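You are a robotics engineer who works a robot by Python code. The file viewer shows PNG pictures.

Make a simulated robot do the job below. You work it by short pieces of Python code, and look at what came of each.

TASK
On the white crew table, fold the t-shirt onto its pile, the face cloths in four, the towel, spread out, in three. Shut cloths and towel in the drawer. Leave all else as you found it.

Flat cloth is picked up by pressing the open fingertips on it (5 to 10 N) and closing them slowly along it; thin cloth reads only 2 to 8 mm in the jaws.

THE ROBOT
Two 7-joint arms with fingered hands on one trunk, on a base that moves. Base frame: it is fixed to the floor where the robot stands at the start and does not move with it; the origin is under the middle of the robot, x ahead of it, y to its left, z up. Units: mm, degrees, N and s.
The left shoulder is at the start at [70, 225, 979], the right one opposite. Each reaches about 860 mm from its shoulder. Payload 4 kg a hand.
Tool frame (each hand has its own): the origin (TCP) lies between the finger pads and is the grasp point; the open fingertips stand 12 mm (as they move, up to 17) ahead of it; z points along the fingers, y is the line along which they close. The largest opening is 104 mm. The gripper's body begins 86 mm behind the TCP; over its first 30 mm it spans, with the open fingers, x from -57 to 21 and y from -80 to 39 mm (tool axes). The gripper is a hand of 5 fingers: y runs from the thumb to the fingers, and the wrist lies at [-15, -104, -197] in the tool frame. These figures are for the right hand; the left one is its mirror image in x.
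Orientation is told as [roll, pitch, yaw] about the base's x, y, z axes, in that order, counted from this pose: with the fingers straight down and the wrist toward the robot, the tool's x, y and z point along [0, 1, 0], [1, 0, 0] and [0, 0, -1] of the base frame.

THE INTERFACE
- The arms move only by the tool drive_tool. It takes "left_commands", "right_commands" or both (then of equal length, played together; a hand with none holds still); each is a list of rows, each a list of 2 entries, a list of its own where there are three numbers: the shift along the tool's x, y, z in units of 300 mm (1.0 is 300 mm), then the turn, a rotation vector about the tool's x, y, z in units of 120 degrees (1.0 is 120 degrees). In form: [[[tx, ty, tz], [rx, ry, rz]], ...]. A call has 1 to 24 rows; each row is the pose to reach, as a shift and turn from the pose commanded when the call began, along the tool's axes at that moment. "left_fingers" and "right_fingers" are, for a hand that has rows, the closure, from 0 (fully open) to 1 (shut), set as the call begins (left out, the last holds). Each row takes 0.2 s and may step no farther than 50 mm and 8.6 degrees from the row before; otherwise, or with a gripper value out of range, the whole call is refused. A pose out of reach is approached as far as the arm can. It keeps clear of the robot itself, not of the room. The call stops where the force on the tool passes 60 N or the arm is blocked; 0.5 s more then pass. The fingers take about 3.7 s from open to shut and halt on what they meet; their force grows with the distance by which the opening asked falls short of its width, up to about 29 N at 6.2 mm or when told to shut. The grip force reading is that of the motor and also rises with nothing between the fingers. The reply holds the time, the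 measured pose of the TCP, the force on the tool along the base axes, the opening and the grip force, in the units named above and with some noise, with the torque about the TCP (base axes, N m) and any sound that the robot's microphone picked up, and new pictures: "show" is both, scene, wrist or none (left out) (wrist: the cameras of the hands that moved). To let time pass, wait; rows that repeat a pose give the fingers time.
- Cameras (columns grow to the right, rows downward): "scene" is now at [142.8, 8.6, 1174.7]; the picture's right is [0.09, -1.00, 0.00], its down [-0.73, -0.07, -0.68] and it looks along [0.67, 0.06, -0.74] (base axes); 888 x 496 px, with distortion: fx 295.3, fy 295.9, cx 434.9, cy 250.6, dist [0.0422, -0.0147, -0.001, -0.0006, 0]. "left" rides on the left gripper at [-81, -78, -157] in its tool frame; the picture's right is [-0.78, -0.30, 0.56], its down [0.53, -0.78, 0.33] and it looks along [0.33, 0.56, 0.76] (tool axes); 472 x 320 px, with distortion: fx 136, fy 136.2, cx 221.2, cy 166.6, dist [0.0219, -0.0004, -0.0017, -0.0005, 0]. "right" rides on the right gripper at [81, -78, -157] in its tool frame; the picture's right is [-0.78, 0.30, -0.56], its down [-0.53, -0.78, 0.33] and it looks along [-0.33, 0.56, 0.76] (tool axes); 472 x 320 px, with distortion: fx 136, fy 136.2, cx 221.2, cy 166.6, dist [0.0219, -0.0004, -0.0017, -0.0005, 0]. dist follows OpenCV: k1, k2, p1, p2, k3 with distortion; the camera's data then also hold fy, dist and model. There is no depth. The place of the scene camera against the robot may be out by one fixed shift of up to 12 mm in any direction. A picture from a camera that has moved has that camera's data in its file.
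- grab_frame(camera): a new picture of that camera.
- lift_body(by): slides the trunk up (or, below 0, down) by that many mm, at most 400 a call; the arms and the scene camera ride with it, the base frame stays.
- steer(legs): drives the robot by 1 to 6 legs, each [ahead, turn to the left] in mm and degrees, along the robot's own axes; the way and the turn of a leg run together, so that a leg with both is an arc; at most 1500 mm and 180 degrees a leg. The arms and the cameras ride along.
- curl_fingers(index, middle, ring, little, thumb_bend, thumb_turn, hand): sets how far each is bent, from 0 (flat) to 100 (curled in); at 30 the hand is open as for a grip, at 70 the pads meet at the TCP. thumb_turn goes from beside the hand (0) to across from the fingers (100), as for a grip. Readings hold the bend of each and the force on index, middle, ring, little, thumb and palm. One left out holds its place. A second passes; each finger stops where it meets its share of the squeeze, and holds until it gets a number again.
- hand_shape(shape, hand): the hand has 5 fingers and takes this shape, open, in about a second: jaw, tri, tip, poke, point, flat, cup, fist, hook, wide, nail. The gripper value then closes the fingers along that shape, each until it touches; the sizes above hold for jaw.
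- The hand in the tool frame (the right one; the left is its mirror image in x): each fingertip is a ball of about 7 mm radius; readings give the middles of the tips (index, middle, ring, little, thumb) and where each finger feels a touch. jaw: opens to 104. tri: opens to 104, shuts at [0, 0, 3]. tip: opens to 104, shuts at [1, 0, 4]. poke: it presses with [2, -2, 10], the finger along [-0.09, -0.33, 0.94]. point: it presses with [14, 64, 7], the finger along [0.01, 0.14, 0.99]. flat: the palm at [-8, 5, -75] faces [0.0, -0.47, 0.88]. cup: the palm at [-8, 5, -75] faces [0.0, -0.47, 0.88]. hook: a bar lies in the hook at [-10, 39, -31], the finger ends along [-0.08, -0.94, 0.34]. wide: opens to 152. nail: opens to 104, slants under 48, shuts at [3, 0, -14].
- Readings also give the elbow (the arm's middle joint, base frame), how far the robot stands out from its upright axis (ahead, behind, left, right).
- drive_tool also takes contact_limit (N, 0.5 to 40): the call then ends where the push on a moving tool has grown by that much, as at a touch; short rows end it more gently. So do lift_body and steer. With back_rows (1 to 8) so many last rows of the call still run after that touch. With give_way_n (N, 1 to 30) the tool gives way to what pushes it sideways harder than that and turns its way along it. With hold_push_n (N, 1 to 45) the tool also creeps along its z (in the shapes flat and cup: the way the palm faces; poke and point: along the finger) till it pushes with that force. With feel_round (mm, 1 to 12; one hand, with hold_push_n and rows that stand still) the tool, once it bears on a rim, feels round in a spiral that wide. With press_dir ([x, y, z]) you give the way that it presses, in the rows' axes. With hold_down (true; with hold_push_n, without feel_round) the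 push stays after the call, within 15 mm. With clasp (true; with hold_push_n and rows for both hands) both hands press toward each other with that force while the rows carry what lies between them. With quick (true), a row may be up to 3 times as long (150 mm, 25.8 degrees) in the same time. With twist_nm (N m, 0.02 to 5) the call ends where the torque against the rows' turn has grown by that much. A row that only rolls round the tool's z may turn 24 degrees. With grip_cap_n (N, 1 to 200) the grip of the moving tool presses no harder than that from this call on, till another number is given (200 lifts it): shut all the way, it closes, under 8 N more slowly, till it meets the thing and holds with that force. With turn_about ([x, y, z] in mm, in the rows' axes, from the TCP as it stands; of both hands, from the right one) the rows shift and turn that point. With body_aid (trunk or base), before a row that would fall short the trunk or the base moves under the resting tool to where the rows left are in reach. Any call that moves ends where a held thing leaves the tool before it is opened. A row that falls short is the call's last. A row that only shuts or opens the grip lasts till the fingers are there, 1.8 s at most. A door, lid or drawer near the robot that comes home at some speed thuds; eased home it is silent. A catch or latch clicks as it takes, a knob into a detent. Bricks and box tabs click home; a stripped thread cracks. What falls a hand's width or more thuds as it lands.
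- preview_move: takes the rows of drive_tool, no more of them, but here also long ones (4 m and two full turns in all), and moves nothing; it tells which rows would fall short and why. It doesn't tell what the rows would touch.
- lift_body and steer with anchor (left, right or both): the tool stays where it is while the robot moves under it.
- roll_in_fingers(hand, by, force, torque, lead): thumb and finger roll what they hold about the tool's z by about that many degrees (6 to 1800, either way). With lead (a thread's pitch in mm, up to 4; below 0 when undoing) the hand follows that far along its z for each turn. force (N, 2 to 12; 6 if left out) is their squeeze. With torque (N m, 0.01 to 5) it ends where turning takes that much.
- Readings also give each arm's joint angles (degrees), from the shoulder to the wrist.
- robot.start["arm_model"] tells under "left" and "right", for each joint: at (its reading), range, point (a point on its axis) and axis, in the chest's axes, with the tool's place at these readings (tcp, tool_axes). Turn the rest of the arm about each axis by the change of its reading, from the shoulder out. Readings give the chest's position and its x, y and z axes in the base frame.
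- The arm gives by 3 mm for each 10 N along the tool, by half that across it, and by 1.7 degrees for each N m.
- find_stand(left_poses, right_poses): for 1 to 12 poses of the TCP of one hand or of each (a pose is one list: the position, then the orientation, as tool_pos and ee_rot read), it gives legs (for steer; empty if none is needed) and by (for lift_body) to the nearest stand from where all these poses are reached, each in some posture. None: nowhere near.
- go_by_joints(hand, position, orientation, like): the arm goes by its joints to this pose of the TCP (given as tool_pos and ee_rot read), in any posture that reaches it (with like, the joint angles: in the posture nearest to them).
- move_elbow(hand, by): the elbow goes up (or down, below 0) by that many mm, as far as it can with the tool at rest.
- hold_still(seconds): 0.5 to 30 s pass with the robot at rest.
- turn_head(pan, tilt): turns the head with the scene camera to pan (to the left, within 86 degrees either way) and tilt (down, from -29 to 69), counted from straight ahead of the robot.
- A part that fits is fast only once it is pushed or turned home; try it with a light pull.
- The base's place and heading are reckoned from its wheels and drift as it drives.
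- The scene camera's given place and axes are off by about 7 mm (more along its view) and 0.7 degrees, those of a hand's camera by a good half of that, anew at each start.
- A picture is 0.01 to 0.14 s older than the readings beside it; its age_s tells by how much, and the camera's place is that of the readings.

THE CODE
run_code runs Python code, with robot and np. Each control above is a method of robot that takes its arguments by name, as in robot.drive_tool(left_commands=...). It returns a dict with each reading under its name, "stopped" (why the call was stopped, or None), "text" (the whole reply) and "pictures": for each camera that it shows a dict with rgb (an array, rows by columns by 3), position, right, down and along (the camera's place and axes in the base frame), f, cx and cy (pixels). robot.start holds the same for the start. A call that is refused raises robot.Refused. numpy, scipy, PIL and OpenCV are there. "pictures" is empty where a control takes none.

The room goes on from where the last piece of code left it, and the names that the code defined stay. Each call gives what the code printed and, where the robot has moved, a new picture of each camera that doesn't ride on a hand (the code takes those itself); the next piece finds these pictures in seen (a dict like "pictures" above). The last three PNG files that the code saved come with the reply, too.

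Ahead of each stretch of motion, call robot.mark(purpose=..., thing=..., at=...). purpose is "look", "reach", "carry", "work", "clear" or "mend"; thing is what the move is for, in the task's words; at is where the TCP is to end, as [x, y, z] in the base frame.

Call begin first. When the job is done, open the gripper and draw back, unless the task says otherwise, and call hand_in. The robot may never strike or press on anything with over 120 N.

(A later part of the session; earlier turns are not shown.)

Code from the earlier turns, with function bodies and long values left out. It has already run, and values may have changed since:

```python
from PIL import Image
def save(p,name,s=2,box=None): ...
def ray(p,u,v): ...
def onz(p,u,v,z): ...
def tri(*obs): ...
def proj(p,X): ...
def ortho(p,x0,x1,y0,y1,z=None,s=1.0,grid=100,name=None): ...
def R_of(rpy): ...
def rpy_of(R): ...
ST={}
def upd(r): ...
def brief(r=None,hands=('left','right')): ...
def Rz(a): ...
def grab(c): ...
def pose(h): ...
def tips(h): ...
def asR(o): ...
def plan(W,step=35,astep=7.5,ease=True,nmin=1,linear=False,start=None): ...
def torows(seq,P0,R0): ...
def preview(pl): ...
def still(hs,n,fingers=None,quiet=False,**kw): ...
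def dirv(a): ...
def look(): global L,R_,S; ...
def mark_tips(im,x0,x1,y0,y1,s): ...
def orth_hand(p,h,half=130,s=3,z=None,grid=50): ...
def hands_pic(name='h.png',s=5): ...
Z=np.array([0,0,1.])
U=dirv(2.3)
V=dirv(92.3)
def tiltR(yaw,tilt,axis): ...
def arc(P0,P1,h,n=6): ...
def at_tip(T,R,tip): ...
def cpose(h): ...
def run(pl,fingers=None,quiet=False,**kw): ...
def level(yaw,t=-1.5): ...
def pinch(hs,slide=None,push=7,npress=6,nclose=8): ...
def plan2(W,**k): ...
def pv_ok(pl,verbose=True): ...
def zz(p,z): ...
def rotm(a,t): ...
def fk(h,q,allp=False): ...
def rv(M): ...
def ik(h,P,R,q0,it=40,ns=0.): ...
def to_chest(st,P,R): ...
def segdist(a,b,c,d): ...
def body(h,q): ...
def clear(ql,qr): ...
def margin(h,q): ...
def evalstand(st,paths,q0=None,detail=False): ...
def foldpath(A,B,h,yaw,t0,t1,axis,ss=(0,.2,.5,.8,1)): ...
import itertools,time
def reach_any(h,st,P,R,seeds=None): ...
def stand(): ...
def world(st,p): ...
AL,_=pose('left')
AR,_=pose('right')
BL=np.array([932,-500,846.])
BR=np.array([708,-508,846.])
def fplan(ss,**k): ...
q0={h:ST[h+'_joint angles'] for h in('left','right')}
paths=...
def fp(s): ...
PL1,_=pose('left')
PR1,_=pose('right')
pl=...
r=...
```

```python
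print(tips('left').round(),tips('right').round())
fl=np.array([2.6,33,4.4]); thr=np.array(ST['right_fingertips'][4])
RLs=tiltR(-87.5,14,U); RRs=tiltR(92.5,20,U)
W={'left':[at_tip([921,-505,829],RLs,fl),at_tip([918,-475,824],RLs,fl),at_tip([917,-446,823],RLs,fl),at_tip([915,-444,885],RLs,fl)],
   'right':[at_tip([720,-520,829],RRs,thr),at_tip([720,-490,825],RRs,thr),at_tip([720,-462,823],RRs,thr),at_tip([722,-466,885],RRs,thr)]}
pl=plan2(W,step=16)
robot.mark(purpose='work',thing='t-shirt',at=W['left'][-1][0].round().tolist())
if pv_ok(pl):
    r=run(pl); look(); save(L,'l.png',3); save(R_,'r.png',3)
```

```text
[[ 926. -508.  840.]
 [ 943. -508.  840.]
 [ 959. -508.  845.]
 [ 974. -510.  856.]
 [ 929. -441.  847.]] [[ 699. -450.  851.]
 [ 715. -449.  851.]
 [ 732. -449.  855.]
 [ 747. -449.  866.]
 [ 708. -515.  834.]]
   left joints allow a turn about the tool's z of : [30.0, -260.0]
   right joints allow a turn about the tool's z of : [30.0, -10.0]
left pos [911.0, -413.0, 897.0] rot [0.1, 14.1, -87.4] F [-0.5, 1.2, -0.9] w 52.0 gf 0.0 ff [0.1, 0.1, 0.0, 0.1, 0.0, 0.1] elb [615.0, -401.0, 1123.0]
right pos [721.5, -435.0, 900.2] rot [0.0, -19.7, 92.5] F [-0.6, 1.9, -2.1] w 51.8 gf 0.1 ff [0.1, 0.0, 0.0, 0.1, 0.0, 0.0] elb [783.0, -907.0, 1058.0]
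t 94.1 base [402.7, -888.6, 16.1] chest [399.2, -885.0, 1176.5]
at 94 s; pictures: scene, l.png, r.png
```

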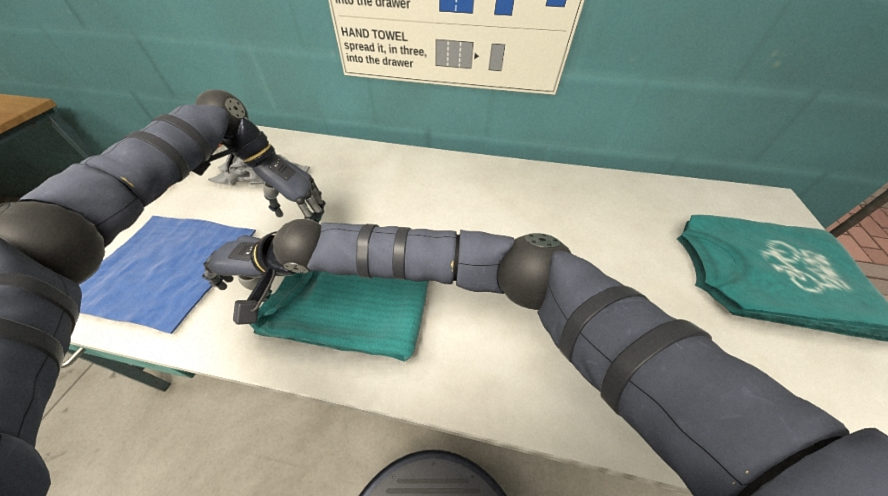

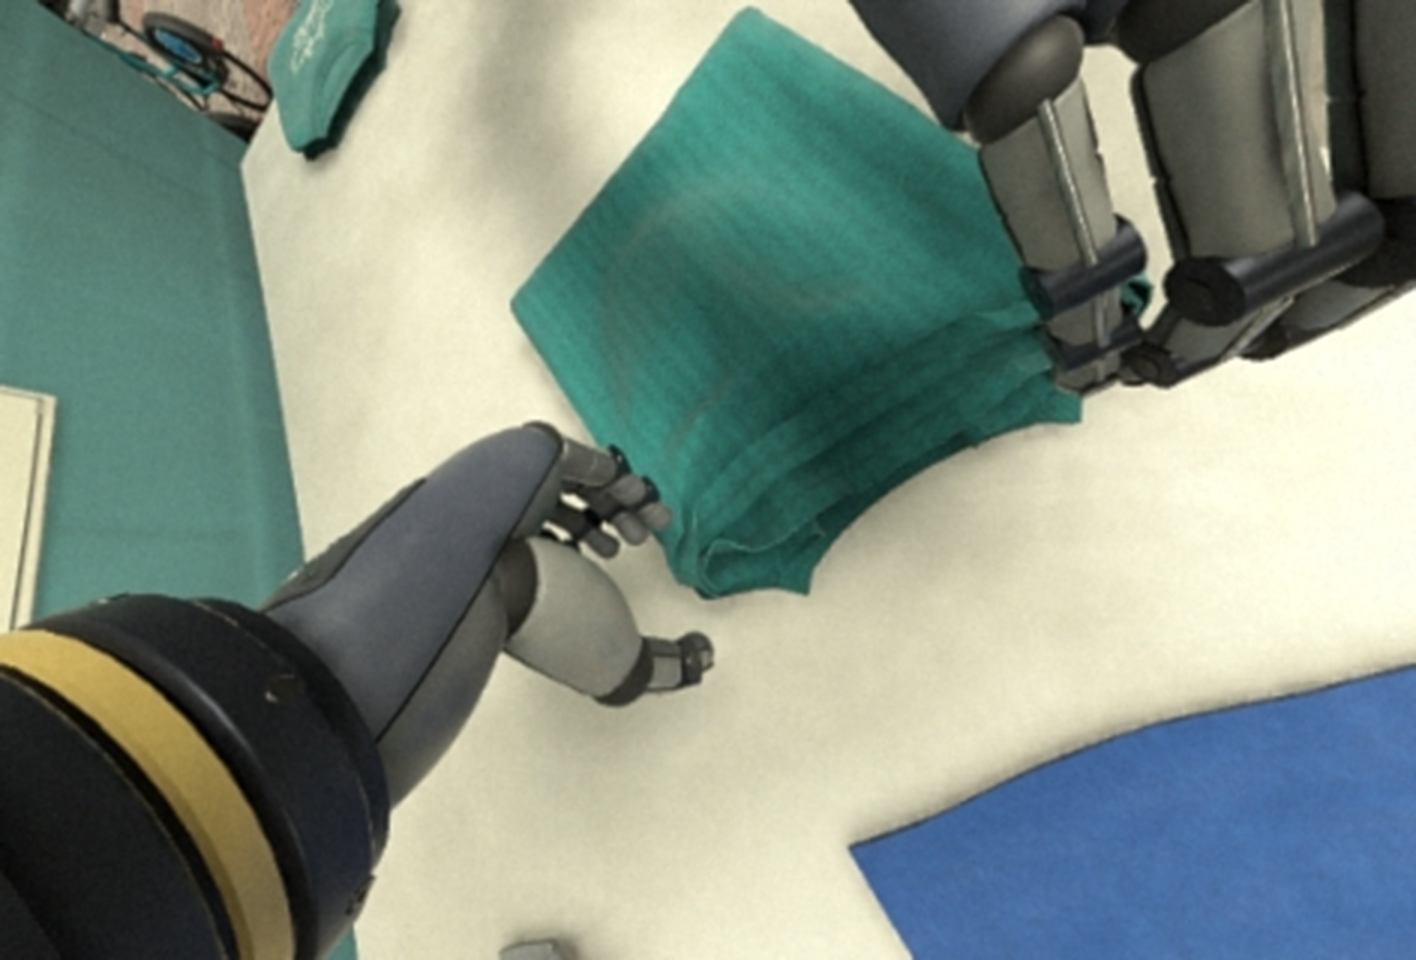

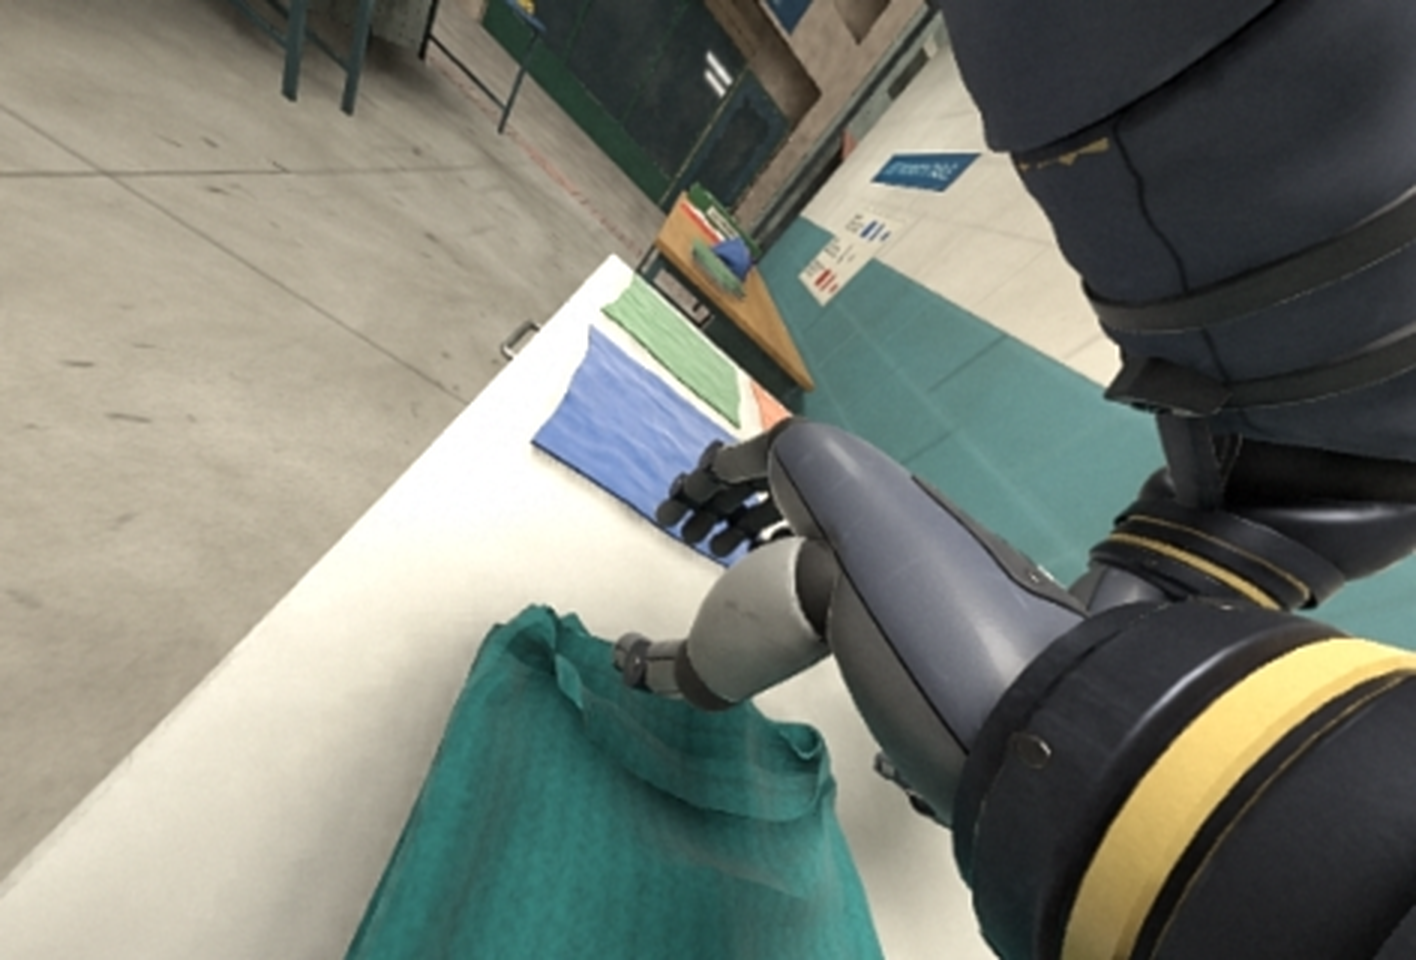

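```python
b=(600,1100,-900,-300)
Image.fromarray(np.hstack([ortho(p_,*b,z=815,s=1.4) for p_ in (S,L)])).save('a.png')
ortho(R_,*b,z=815,s=1.6,name='b.png');
```

```text
at 94 s; pictures: a.png, b.png
```

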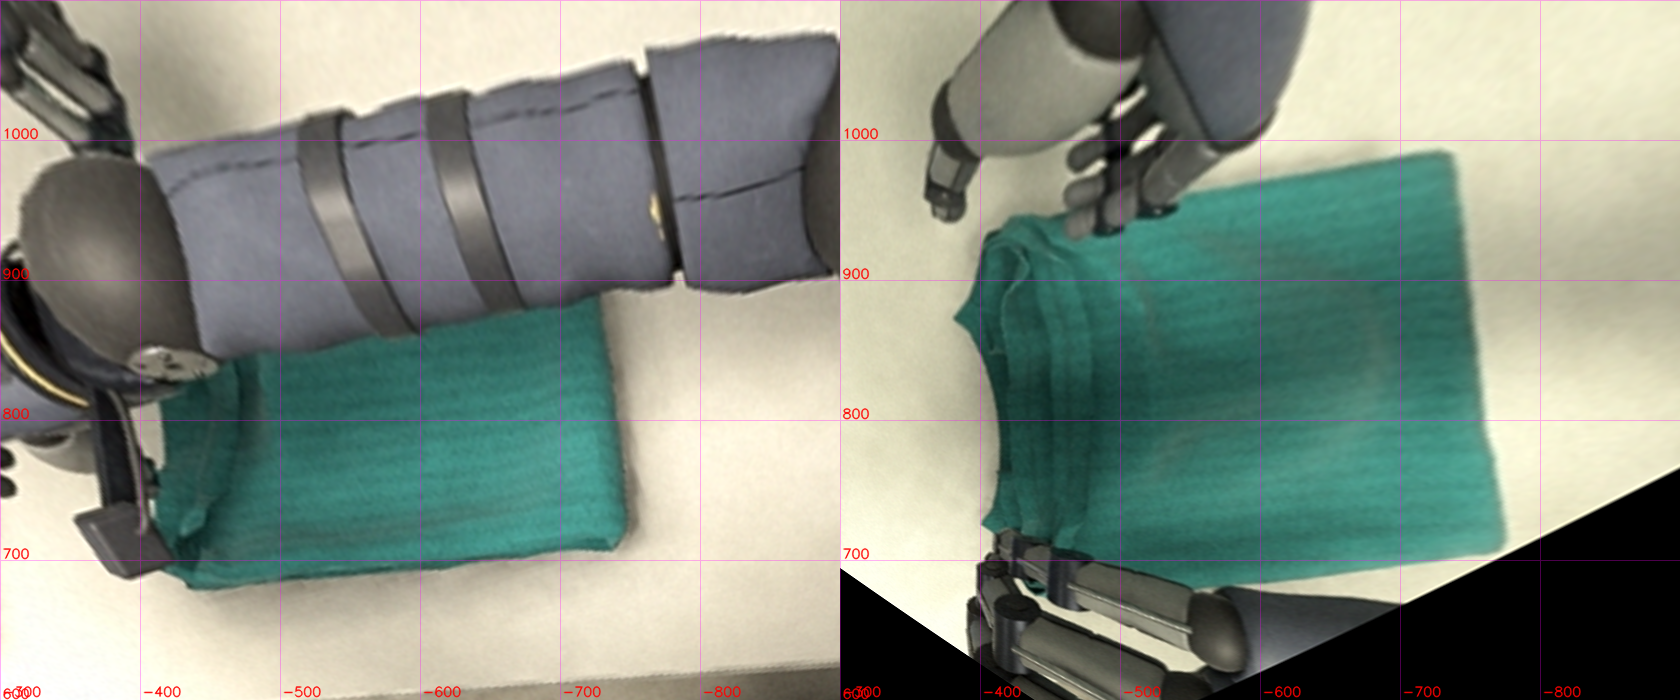

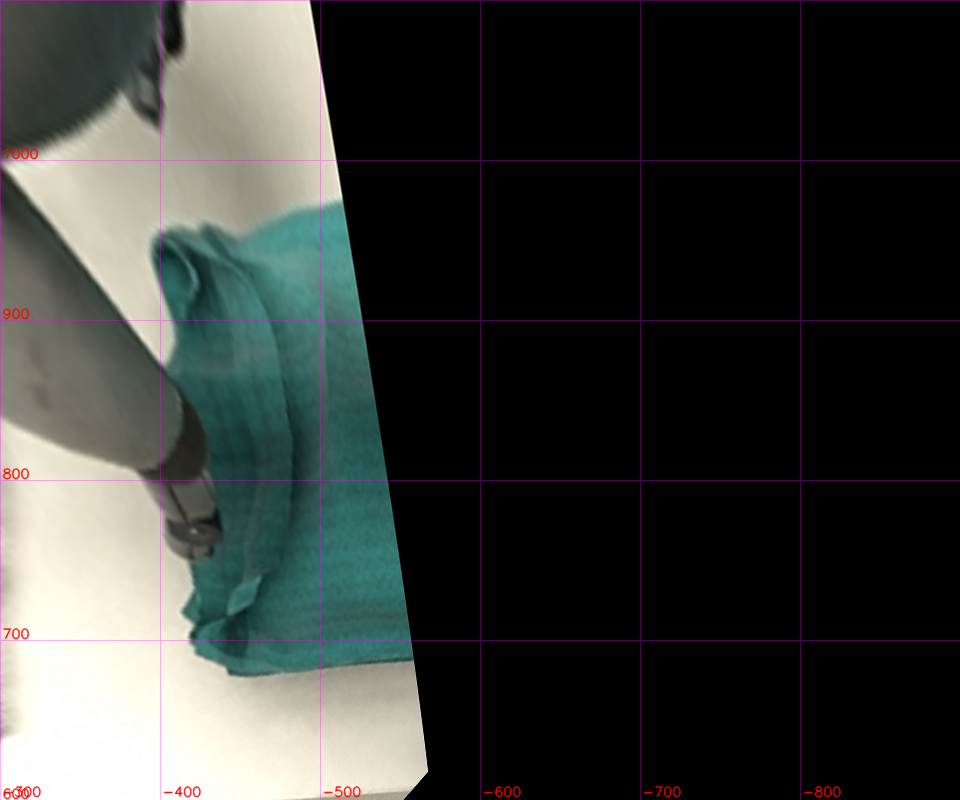

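```python
st=stand(); print(st)
for yr in (-83,-60,-38,-20,7):
    paths={'left':[([950,-695,820],R_of([0,0,-83])),([940,-690,990],R_of([0,0,-83]))],'right':[([738,-720,820],R_of([0,0,yr])),([728,-715,990],R_of([0,0,yr]))]}
    out=[]
    for s_ in (st,(st[0],st[1],3,1177),(st[0],st[1],3,1300),(st[0]-100,st[1]-20,10,1177),(st[0]-100,st[1]-20,10,1280),(225,-583,-35,1200)):
        e=evalstand(s_,paths,detail=True); out.append(e[:2])
    print(yr,out)
def u_of(p): return (np.array(p[:2])-np.array([627,-900]))@dirv(3.6)[:2]
for yr in (93,138):
  print('right final yaw',yr)
  paths={'left':[([1033,-1320,1180],tiltR(93,15,dirv(3.5))),([1042,-1470,1010],tiltR(93,15,dirv(3.5))),([1052,-1625,865],tiltR(93,15,dirv(3.5)))],
       'right':[([1249,-1307,1180],tiltR(yr,15,dirv(3.5))),([1258,-1457,1010],tiltR(yr,15,dirv(3.5))),([1268,-1612,865],tiltR(yr,15,dirv(3.5)))]}
  for (x,y,hd) in ((700,-1980,50),(800,-2000,55),(850,-2020,60),(900,-2050,65),(950,-2030,65),(1000,-2050,75),(950,-2050,80),(1050,-2080,90)):
    for cz in (1280,1380):
        e=evalstand((x,y,hd,cz),paths,detail=True)
        if e[0] is None: print((x,y,hd,cz),e); continue
        el=[world((x,y,hd,cz),fk('right',q,True)[2][3]).round() for q in e[2]['right']]
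        print((x,y,hd,cz),e[:2],[(round(u_of(p_)),p_[1],p_[2]) for p_ in el])
```

```text
(399.2, -885.0, 16.1, 1176.5)
-83 [(None, ('right', 0, 48)), (None, ('right', 0, 51)), (None, ('right', 0, 16)), (None, ('left', 0, 6)), (None, ('left', 0, 44)), (None, ('right', 0, 45))]
-60 [(None, ('right', 0, 31)), (None, ('right', 0, 35)), (None, ('right', 0, 7)), (None, ('left', 0, 6)), (None, ('left', 0, 44)), (2, 36)]
-38 [(None, ('right', 0, 13)), (None, ('right', 0, 17)), (None, ('right', 1, 28)), (None, ('left', 0, 6)), (None, ('left', 0, 44)), (3, 77)]
-20 [(None, ('right', 1, 43)), (None, ('right', 1, 47)), (None, ('right', 1, 13)), (None, ('left', 0, 6)), (None, ('left', 0, 44)), (9, 97)]
7 [(None, ('right', 1, 27)), (None, ('right', 1, 27)), (2, 26), (None, ('left', 0, 6)), (None, ('left', 0, 44)), (16, 99)]
right final yaw 93
(700, -1980, 50, 1280) (None, ('right', 0, 87))
(700, -1980, 50, 1380) (None, ('right', 0, 96))
(800, -2000, 55, 1280) (None, ('right', 0, 34))
(800, -2000, 55, 1380) (None, ('right', 0, 37))
(850, -2020, 60, 1280) (None, ('right', 0, 5))
(850, -2020, 60, 1380) (None, ('right', 0, 3))
(900, -2050, 65, 1280) (5, -2) [(523, np.float64(-1761.0), np.float64(1313.0)), (635, np.float64(-1901.0), np.float64(1081.0)), (642, np.float64(-2069.0), np.float64(1026.0))]
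(900, -2050, 65, 1380) (13, -2) [(536, np.float64(-1764.0), np.float64(1345.0)), (630, np.float64(-1916.0), np.float64(1165.0)), (631, np.float64(-2058.0), np.float64(1117.0))]
(950, -2030, 65, 1280) (7, -2) [(611, np.float64(-1752.0), np.float64(1244.0)), (691, np.float64(-1887.0), np.float64(1080.0)), (700, np.float64(-2054.0), np.float64(1031.0))]
(950, -2030, 65, 1380) (21, -2) [(611, np.float64(-1763.0), np.float64(1290.0)), (670, np.float64(-1907.0), np.float64(1149.0)), (665, np.float64(-2055.0), np.float64(1104.0))]
(1000, -2050, 75, 1280) (15, -2) [(661, np.float64(-1734.0), np.float64(1219.0)), (736, np.float64(-1865.0), np.float64(1074.0)), (755, np.float64(-2028.0), np.float64(1032.0))]
(1000, -2050, 75, 1380) (29, -2) [(661, np.float64(-1750.0), np.float64(1265.0)), (717, np.float64(-1890.0), np.float64(1142.0)), (714, np.float64(-2038.0), np.float64(1102.0))]
(950, -2050, 80, 1280) (17, -2) [(648, np.float64(-1732.0), np.float64(1208.0)), (720, np.float64(-1877.0), np.float64(1086.0)), (735, np.float64(-2036.0), np.float64(1066.0))]
(950, -2050, 80, 1380) (25, -2) [(648, np.float64(-1751.0), np.float64(1257.0)), (701, np.float64(-1898.0), np.float64(1155.0)), (692, np.float64(-2041.0), np.float64(1124.0))]
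(1050, -2080, 90, 1280) (22, -2) [(704, np.float64(-1709.0), np.float64(1198.0)), (784, np.float64(-1835.0), np.float64(1079.0)), (814, np.float64(-1981.0), np.float64(1051.0))]
(1050, -2080, 90, 1380) (23, -2) [(706, np.float64(-1730.0), np.float64(1246.0)), (767, np.float64(-1863.0), np.float64(1146.0)), (771, np.float64(-2004.0), np.float64(1112.0))]
right final yaw 138
(700, -1980, 50, 1280) (None, ('right', 0, 134))
(700, -1980, 50, 1380) (None, ('right', 0, 138))
(800, -2000, 55, 1280) (None, ('right', 0, 88))
(800, -2000, 55, 1380) (None, ('right', 0, 91))
(850, -2020, 60, 1280) (None, ('right', 0, 69))
(850, -2020, 60, 1380) (None, ('right', 0, 70))
(900, -2050, 65, 1280) (None, ('right', 0, 57))
(900, -2050, 65, 1380) (None, ('right', 0, 63))
(950, -2030, 65, 1280) (None, ('right', 0, 30))
(950, -2030, 65, 1380) (None, ('right', 0, 29))
(1000, -2050, 75, 1280) (15, 81) [(630, np.float64(-1719.0), np.float64(1297.0)), (761, np.float64(-1850.0), np.float64(1115.0)), (792, np.float64(-1999.0), np.float64(1073.0))]
(1000, -2050, 75, 1380) (21, 70) [(640, np.float64(-1724.0), np.float64(1336.0)), (745, np.float64(-1863.0), np.float64(1184.0)), (766, np.float64(-1992.0), np.float64(1145.0))]
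(950, -2050, 80, 1280) (17, 81) [(628, np.float64(-1713.0), np.float64(1275.0)), (737, np.float64(-1859.0), np.float64(1123.0)), (767, np.float64(-2003.0), np.float64(1108.0))]
(950, -2050, 80, 1380) (25, 65) [(633, np.float64(-1722.0), np.float64(1320.0)), (721, np.float64(-1869.0), np.float64(1192.0)), (737, np.float64(-1993.0), np.float64(1165.0))]
(1050, -2080, 90, 1280) (22, 81) [(709, np.float64(-1701.0), np.float64(1245.0)), (814, np.float64(-1828.0), np.float64(1122.0)), (854, np.float64(-1956.0), np.float64(1103.0))]
(1050, -2080, 90, 1380) (23, 81) [(715, np.float64(-1714.0), np.float64(1294.0)), (801, np.float64(-1842.0), np.float64(1193.0)), (823, np.float64(-1956.0), np.float64(1162.0))]
at 94 s; pictures: none, as the robot has not moved
```

```python
res=[]
paths={'left':[([952,-712,815],R_of([0,0,-93])),([945,-700,940],R_of([0,0,-93]))],'right':[([738,-738,815],R_of([0,0,-72])),([731,-726,940],R_of([0,0,-72]))]}
for x,y,hd,cz in itertools.product((260,320,370),(-620,-540,-460,-380),(-25,-35,-45,-55,-65),(1177,1280)):
    e=evalstand((x,y,hd,cz),paths)
    if e: res.append((e,x,y,hd,cz))
for x in sorted(res,reverse=True)[:40]: print(x)
print(len(res))
```

```text
((9, 29), 370, -380, -55, 1280)
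((9, 29), 320, -380, -45, 1280)
((5, 29), 320, -380, -55, 1280)
((5, 4), 370, -460, -35, 1280)
((4, 29), 370, -380, -35, 1280)
((4, 29), 370, -380, -45, 1280)
((4, 29), 370, -380, -65, 1280)
((4, 29), 370, -460, -55, 1280)
((4, 29), 320, -460, -45, 1280)
((4, 29), 260, -380, -45, 1177)
((3, 29), 370, -460, -45, 1280)
((3, 29), 320, -460, -35, 1280)
((3, -4), 370, -460, -25, 1280)
((3, -48), 370, -540, -25, 1280)
((2, 29), 370, -380, -25, 1177)
((2, 29), 370, -380, -65, 1177)
((2, 29), 370, -460, -65, 1280)
((2, 29), 370, -460, -65, 1177)
((2, 29), 370, -540, -55, 1177)
((2, 29), 320, -380, -35, 1177)
((2, 29), 320, -380, -45, 1177)
((2, 29), 320, -380, -55, 1177)
((2, 29), 320, -460, -55, 1280)
((2, 29), 320, -460, -55, 1177)
((2, 29), 260, -380, -55, 1177)
((2, 29), 260, -460, -45, 1280)
((2, 28), 260, -540, -35, 1280)
((2, 25), 320, -540, -35, 1280)
((2, 2), 320, -540, -25, 1280)
((2, -1), 370, -540, -45, 1280)
((2, -29), 370, -540, -35, 1280)
31
at 94 s; pictures: none, as the robot has not moved
```

```python
from scipy.optimize import least_squares
def sim_legs(legs,start=None,trace=False):
    x,y,h=start if start is not None else ST['robot x, y, heading']; tr=[]
    for d,t in legs:
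        for i in range(40):
            h+=t/80; x+=d/40*np.cos(np.radians(h)); y+=d/40*np.sin(np.radians(h)); h+=t/80; tr.append((x,y,h))
    return np.array(tr) if trace else np.array([x,y,h])
def mk(v): return [[-50,v[0]],[v[1],0],[-80,v[2]]]
s=least_squares(lambda v:(sim_legs(mk(v))-[330,-385,-48])*[1,1,5],[-100,-400,35]); legs=np.round(mk(s.x),1).tolist(); print(legs,sim_legs(legs))
tr=sim_legs(legs,trace=True); print('nearest to table',max(u_of(t) for t in tr))
robot.mark(purpose='reach',thing='t-shirt',at=[952,-712,860])
r=upd(robot.lift_body(by=100))
r=upd(robot.steer(legs=legs)); brief(r)
look(); print(ST['left_joint angles'],ST['right_joint angles'])
b=(600,1100,-900,-300)
Image.fromarray(np.hstack([ortho(p_,*b,z=815,s=1.4) for p_ in (S,L)])).save('a.png'); save(L,'l.png',3)
```

```text
[[-50.0, -104.8], [-405.2, 0.0], [-80.0, 40.7]] [ 329.69610277 -385.05474709  -48.        ]
nearest to table -224.36781956469932
left pos [972.7, -644.4, 996.3] rot [-0.1, 14.1, -153.2] F [-0.4, -0.8, 0.4] w 52.0 gf 0.1 ff [0.1, 0.1, 0.0, 0.1, 0.0, 0.1] elb [863.0, -369.0, 1227.0]
right pos [875.5, -480.0, 999.5] rot [0.1, -19.8, 26.4] F [1.4, 1.5, -1.2] w 51.8 gf 0.0 ff [0.1, 0.0, 0.0, 0.0, 0.1, 0.1] elb [469.0, -729.0, 1158.0]
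t 104.9 base [332.3, -369.6, -49.8] chest [332.7, -370.9, 1276.3]
[78.8, 36.5, -77.9, 49.4, 102.6, -88.9, -91.9] [67.8, -13.8, -87.8, 71.3, 54.6, -34.2, 15.2]
at 105 s; pictures: scene, a.png, l.png
```

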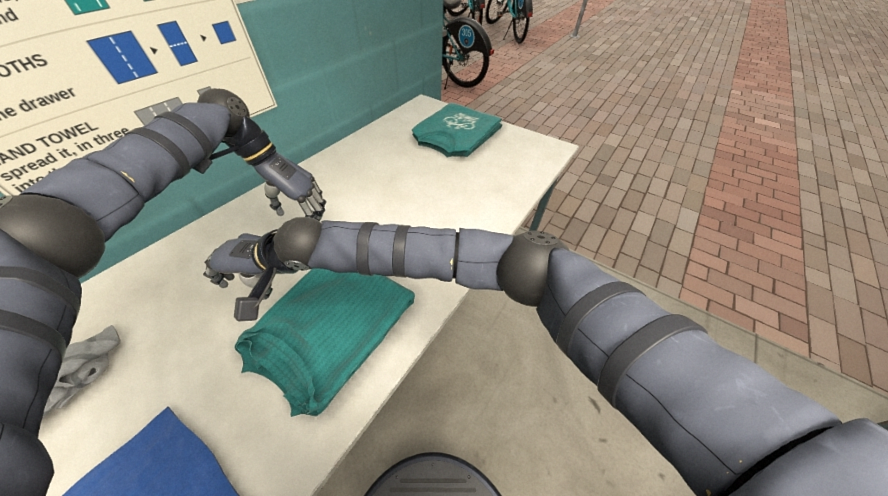

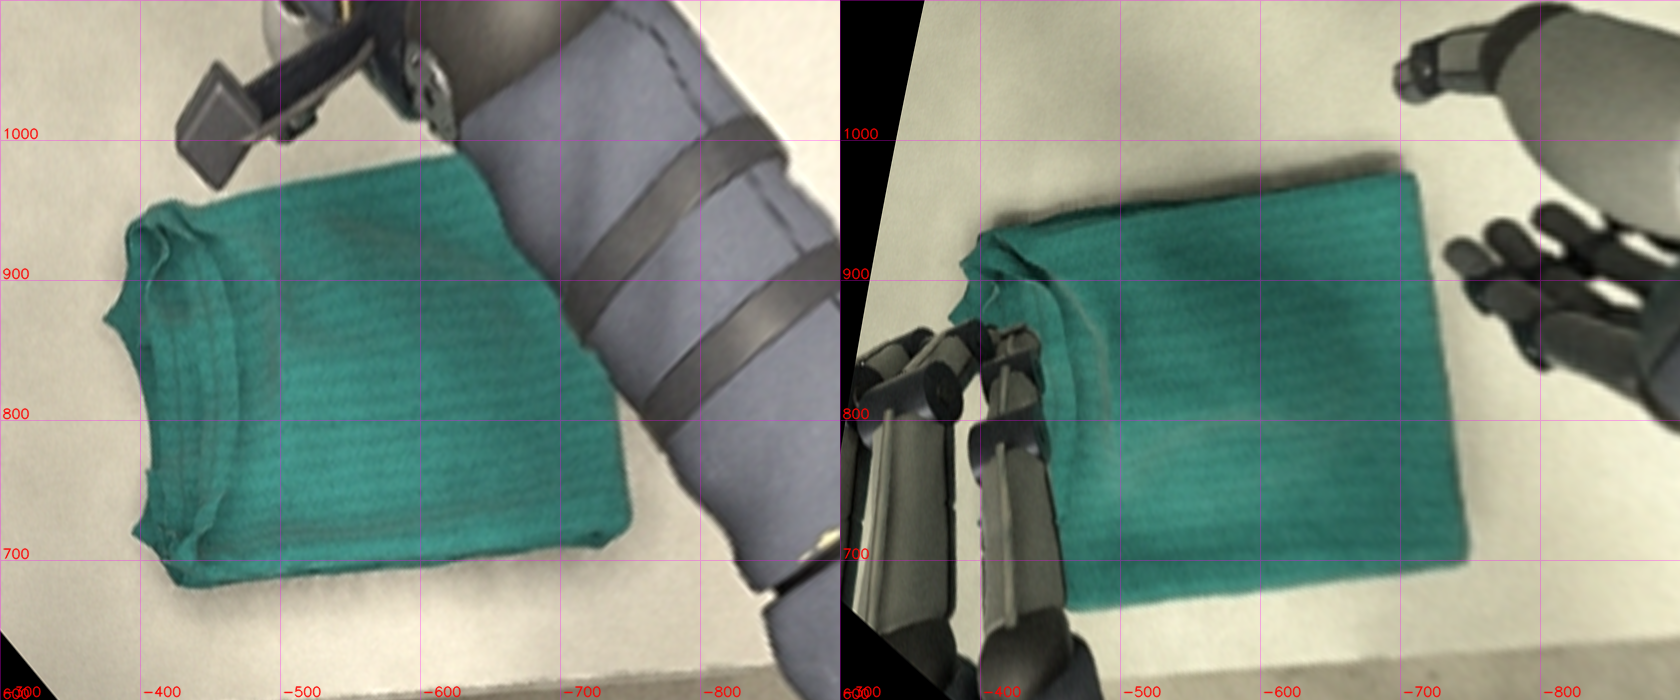

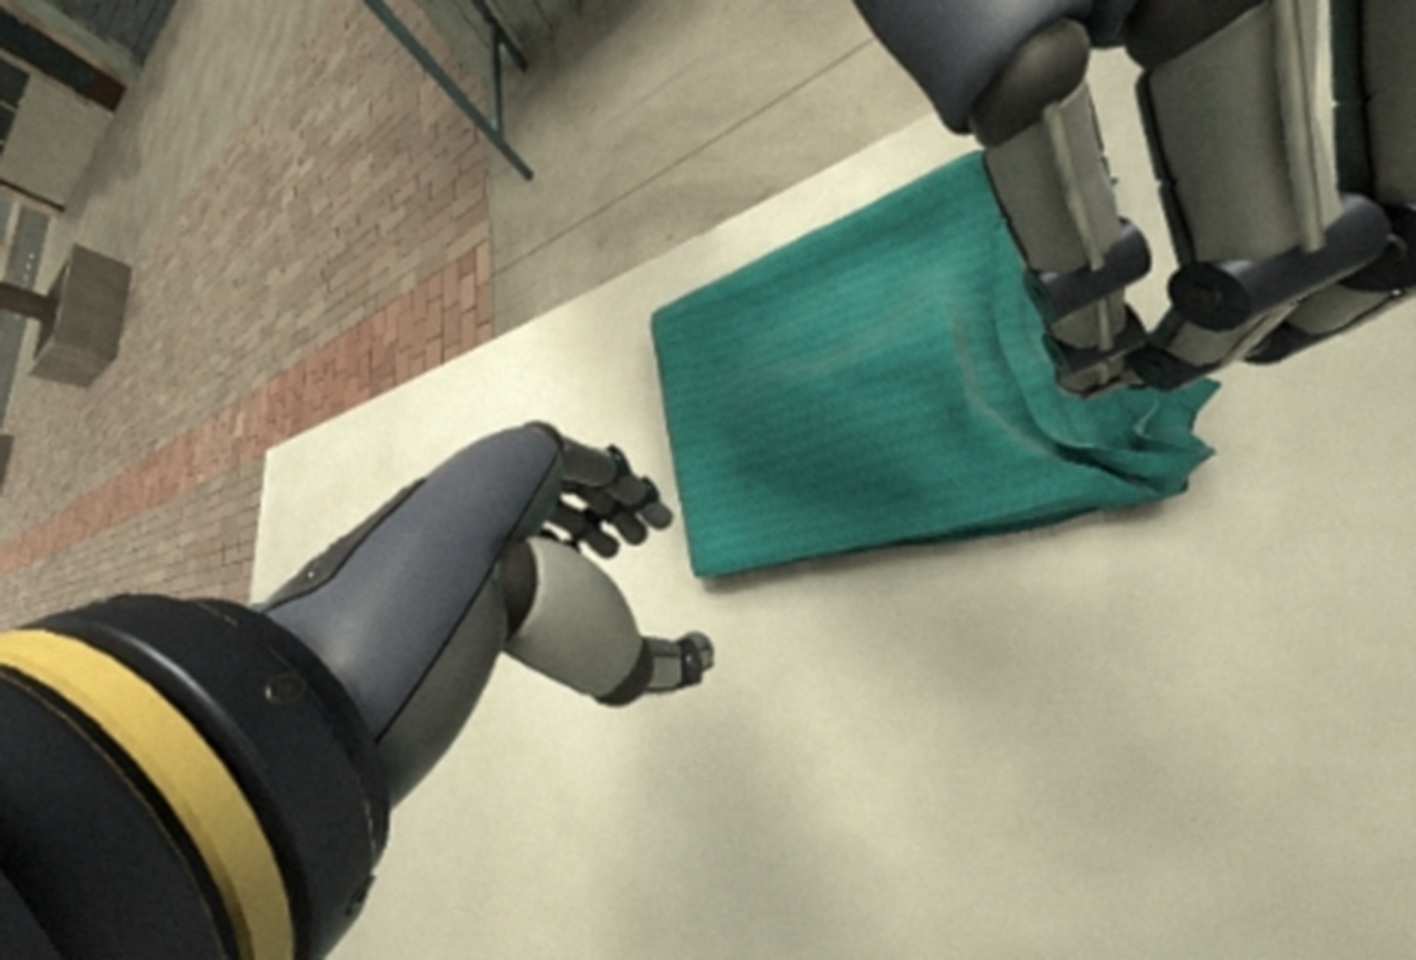

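```python
pl=plan2({'left':[([975,-680,940],R_of([0,8,-120])),([946,-702,858],R_of([0,4,-93]))],'right':[([760,-640,950],R_of([0,-6,-25])),([738,-729,858],R_of([0,4,-72]))]},step=35)
if pv_ok(pl):
    r=run(pl,fingers={'left':.63,'right':.63}); look(); print(ST['left_joint angles'],ST['right_joint angles'])
    Image.fromarray(np.hstack([orth_hand(L,'left',z=815),orth_hand(R_,'right',z=815)])).save('b.png')
```

```text
left joints allow a turn about the tool's z of : [30.0, -140.0]
   right joints allow a turn about the tool's z of : [30.0, -150.0]
left pos [945.6, -701.0, 858.4] rot [0.0, 3.8, -92.9] F [0.0, -0.2, -0.8] w 37.0 gf 0.1 ff [0.0, 0.0, 0.0, 0.1, 0.1, 0.0] elb [851.0, -337.0, 1156.0]
right pos [737.1, -728.3, 858.6] rot [0.0, 3.8, -71.9] F [0.0, 1.2, -0.6] w 35.2 gf 0.1 ff [0.0, 0.1, 0.1, 0.0, 0.0, 0.0] elb [402.0, -750.0, 1082.0]
t 108.4 base [332.3, -369.6, -49.8] chest [332.4, -370.0, 1276.3]
[62.6, 39.0, -79.7, 60.1, 92.2, -43.4, -31.2] [53.1, -2.3, -80.0, 72.8, 18.5, -91.3, 94.3]
at 108 s; pictures: scene, b.png
```

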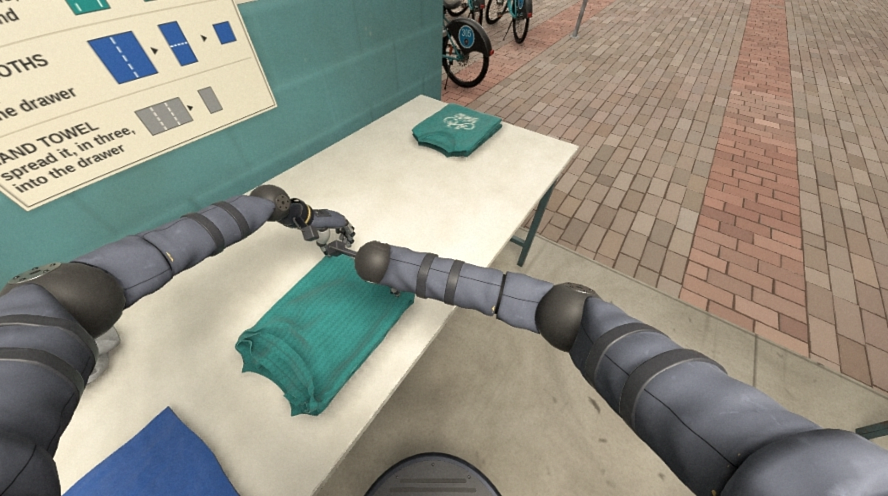

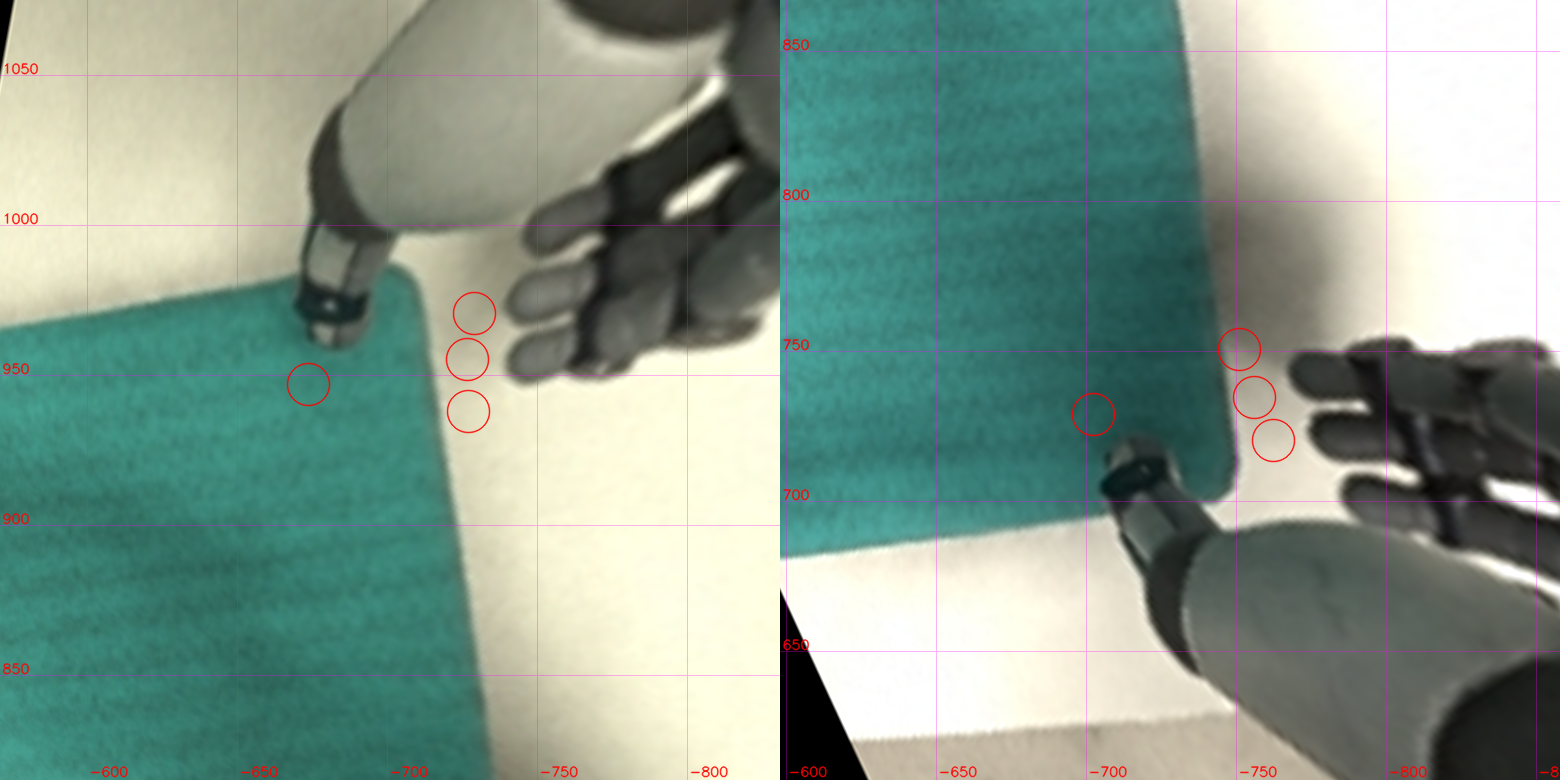

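```python
pl=plan2({'left':[([946,-699,828],R_of([0,3,-93]))],'right':[([738,-729,828],R_of([0,3,-72]))]},step=12)
r=run(pl,quiet=True)
r=pinch(['left','right'],push=8,nclose=8)
print(tips('left').round(),tips('right').round())
look(); hands_pic()
```

```text
pressed {'left': ([946.4, -699.4, 816.6], [0.9, -0.9, 7.2], 38.6), 'right': ([737.8, -728.0, 816.1], [0.4, 0.2, 5.7], 39.1)}
   left_mean force : [-0.52, 0.63, 8.24]
   right_mean force : [-0.54, 2.38, 8.48]
   left joints allow a turn about the tool's z of : [30.0, -10.0]
   right joints allow a turn about the tool's z of : [20.0, -80.0]
left pos [945.8, -698.7, 816.9] rot [0.0, 3.0, -92.9] F [-1.2, 1.0, 7.6] w 0.0 gf 28.7 ff [0.0, 0.1, 0.0, 0.0, 0.1, 0.1] elb [838.0, -348.0, 1132.0]
right pos [738.3, -725.9, 816.6] rot [0.4, 3.4, -71.8] F [-0.2, 2.5, 7.9] w 0.0 gf 29.2 ff [0.0, 0.0, 0.0, 0.0, 0.1, 0.0] elb [405.0, -741.0, 1077.0]
t 115.2 base [332.3, -369.6, -49.8] chest [330.4, -368.1, 1276.6]
[[ 940. -700.  812.]
 [ 958. -701.  812.]
 [ 973. -700.  816.]
 [ 988. -703.  830.]
 [ 946. -682.  815.]] [[ 744. -724.  814.]
 [ 729. -730.  813.]
 [ 713. -735.  815.]
 [ 698. -742.  828.]
 [ 734. -708.  814.]]
at 116 s; pictures: scene, h.png
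```

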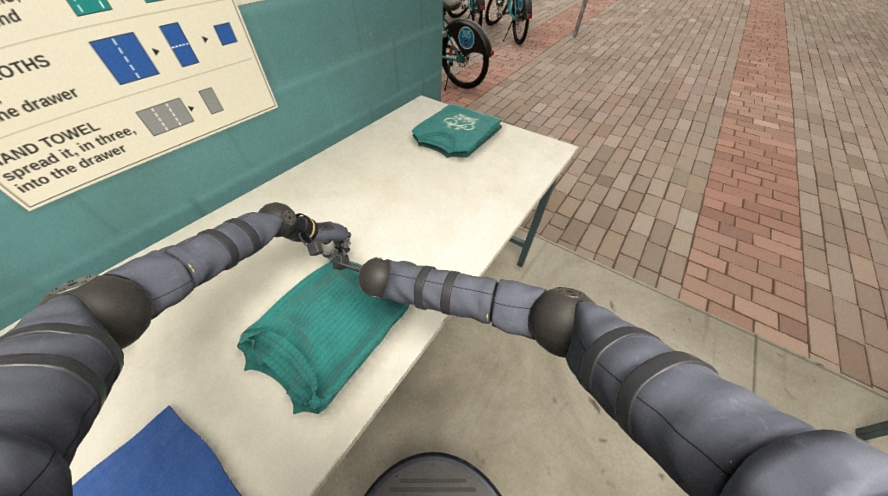

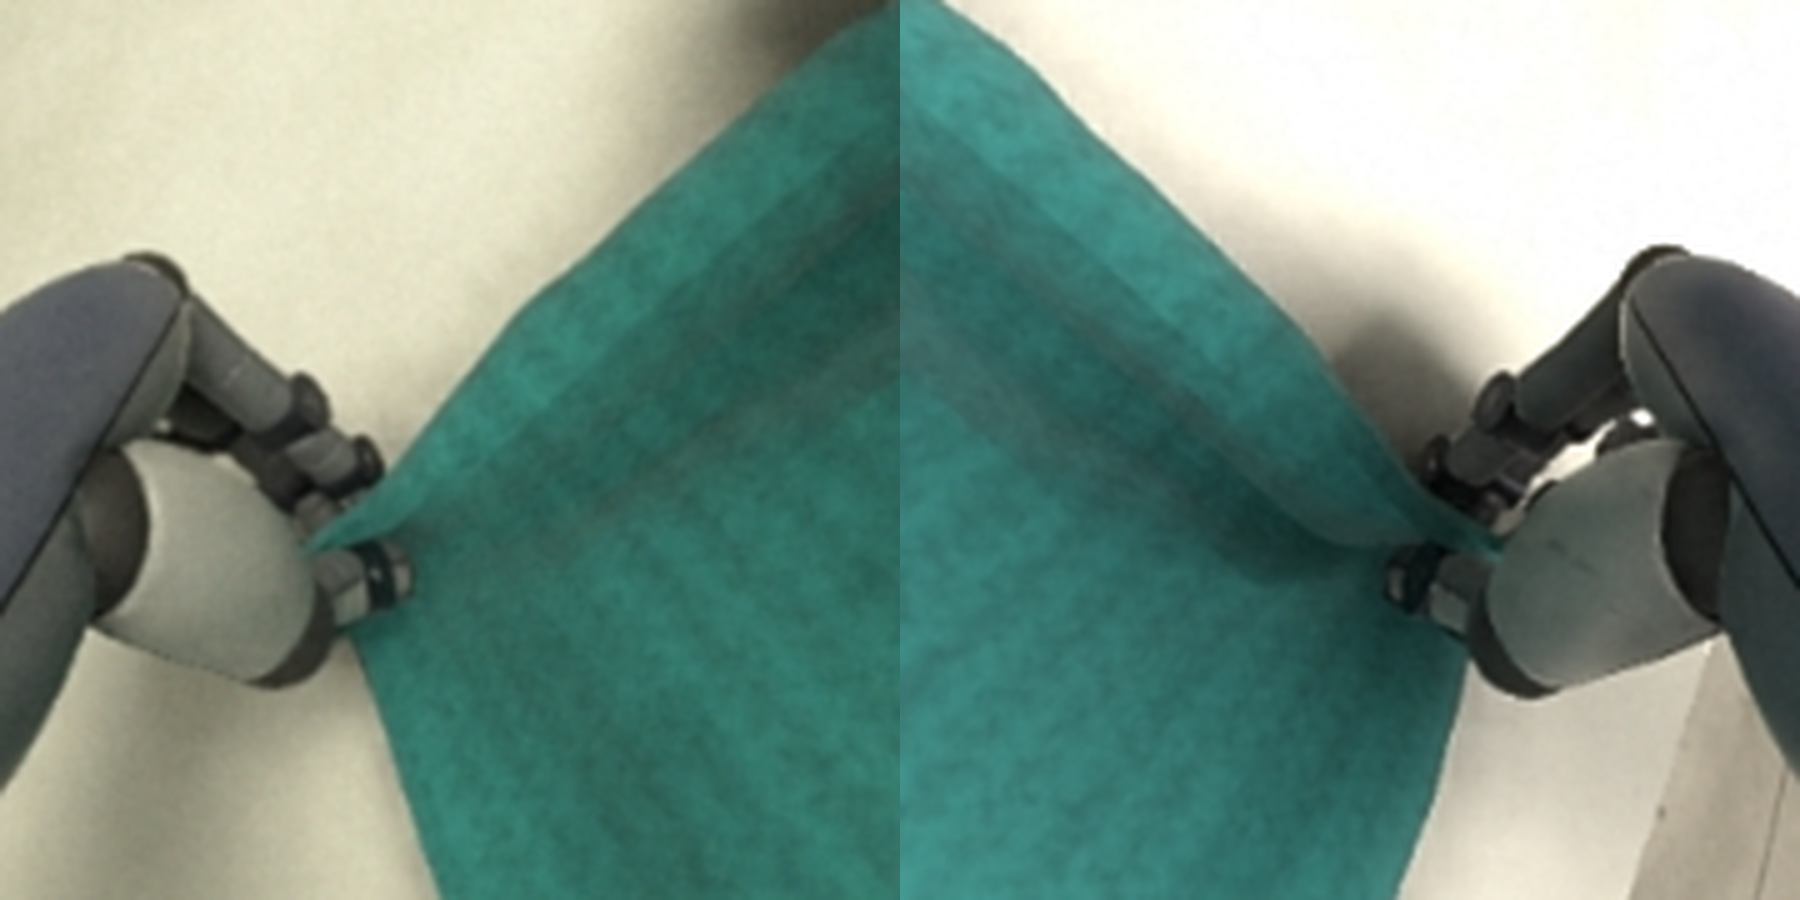

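```python
PL1,RL1=pose('left');PR1,RR1=pose('right'); C0=(PL1+PR1)/2; HALF=np.linalg.norm(PL1-PR1)/2; A0=np.degrees(np.arctan2(*(PL1-PR1)[[1,0]])); print(C0,HALF,A0)
def pair(C,a,tilt,dl=-10.5,dr=10.5,half=None):
    e=dirv(a); half=half or HALF; C=np.array(C,float)
    return {'left':(C+half*e,tiltR(a-90+dl,tilt,e)),'right':(C-half*e,tiltR(a-90+dr,tilt,e))}
def pplan(seq,**k): return plan2({h:[s[h] for s in seq] for h in('left','right')},**k)
robot.mark(purpose='carry',thing='t-shirt',at=[780,-715,1220])
st=stand(); Cc=np.array([st[0],st[1],0])+540*dirv(st[2]); print(Cc)
pl=pplan([pair(C0+[0,5,70],A0,0),pair(C0+[-15,10,180],A0+3,-10),pair(C0+[-45,0,280],A0+8,-20)],step=32)
if pv_ok(pl):
    r=run(pl,quiet=True)
    r=upd(robot.lift_body(by=124)); brief(r); print(ST['left_joint angles'],ST['right_joint angles'])
    look(); save(S,'s.png'); save(L,'l.png',2)
```

```text
[ 842.05 -712.3   816.75] 104.63768441627518 7.4679990781425225
[ 678.94715137 -780.54985546    0.        ]
left pos [898.7, -684.9, 1220.4] rot [3.8, -19.4, -86.0] F [-1.3, -0.8, -2.7] w 0.0 gf 29.4 ff [0.0, 0.1, 0.1, 0.0, 0.1, 0.0] elb [870.0, -210.9, 1353.0]
right pos [698.0, -740.8, 1220.8] rot [-4.4, -19.6, -63.4] F [-0.1, 2.3, -2.8] w 0.0 gf 29.1 ff [0.0, 0.1, 0.1, 0.0, 0.1, 0.1] elb [416.0, -823.0, 1385.0]
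t 121.6 base [332.3, -369.6, -49.8] chest [333.0, -370.1, 1400.6]
[70.9, 63.7, -70.8, 105.8, 71.8, -38.3, 8.4] [87.5, 4.2, -92.8, 105.5, 34.4, -112.8, 104.0]
at 123 s; pictures: scene, s.png, l.png
```

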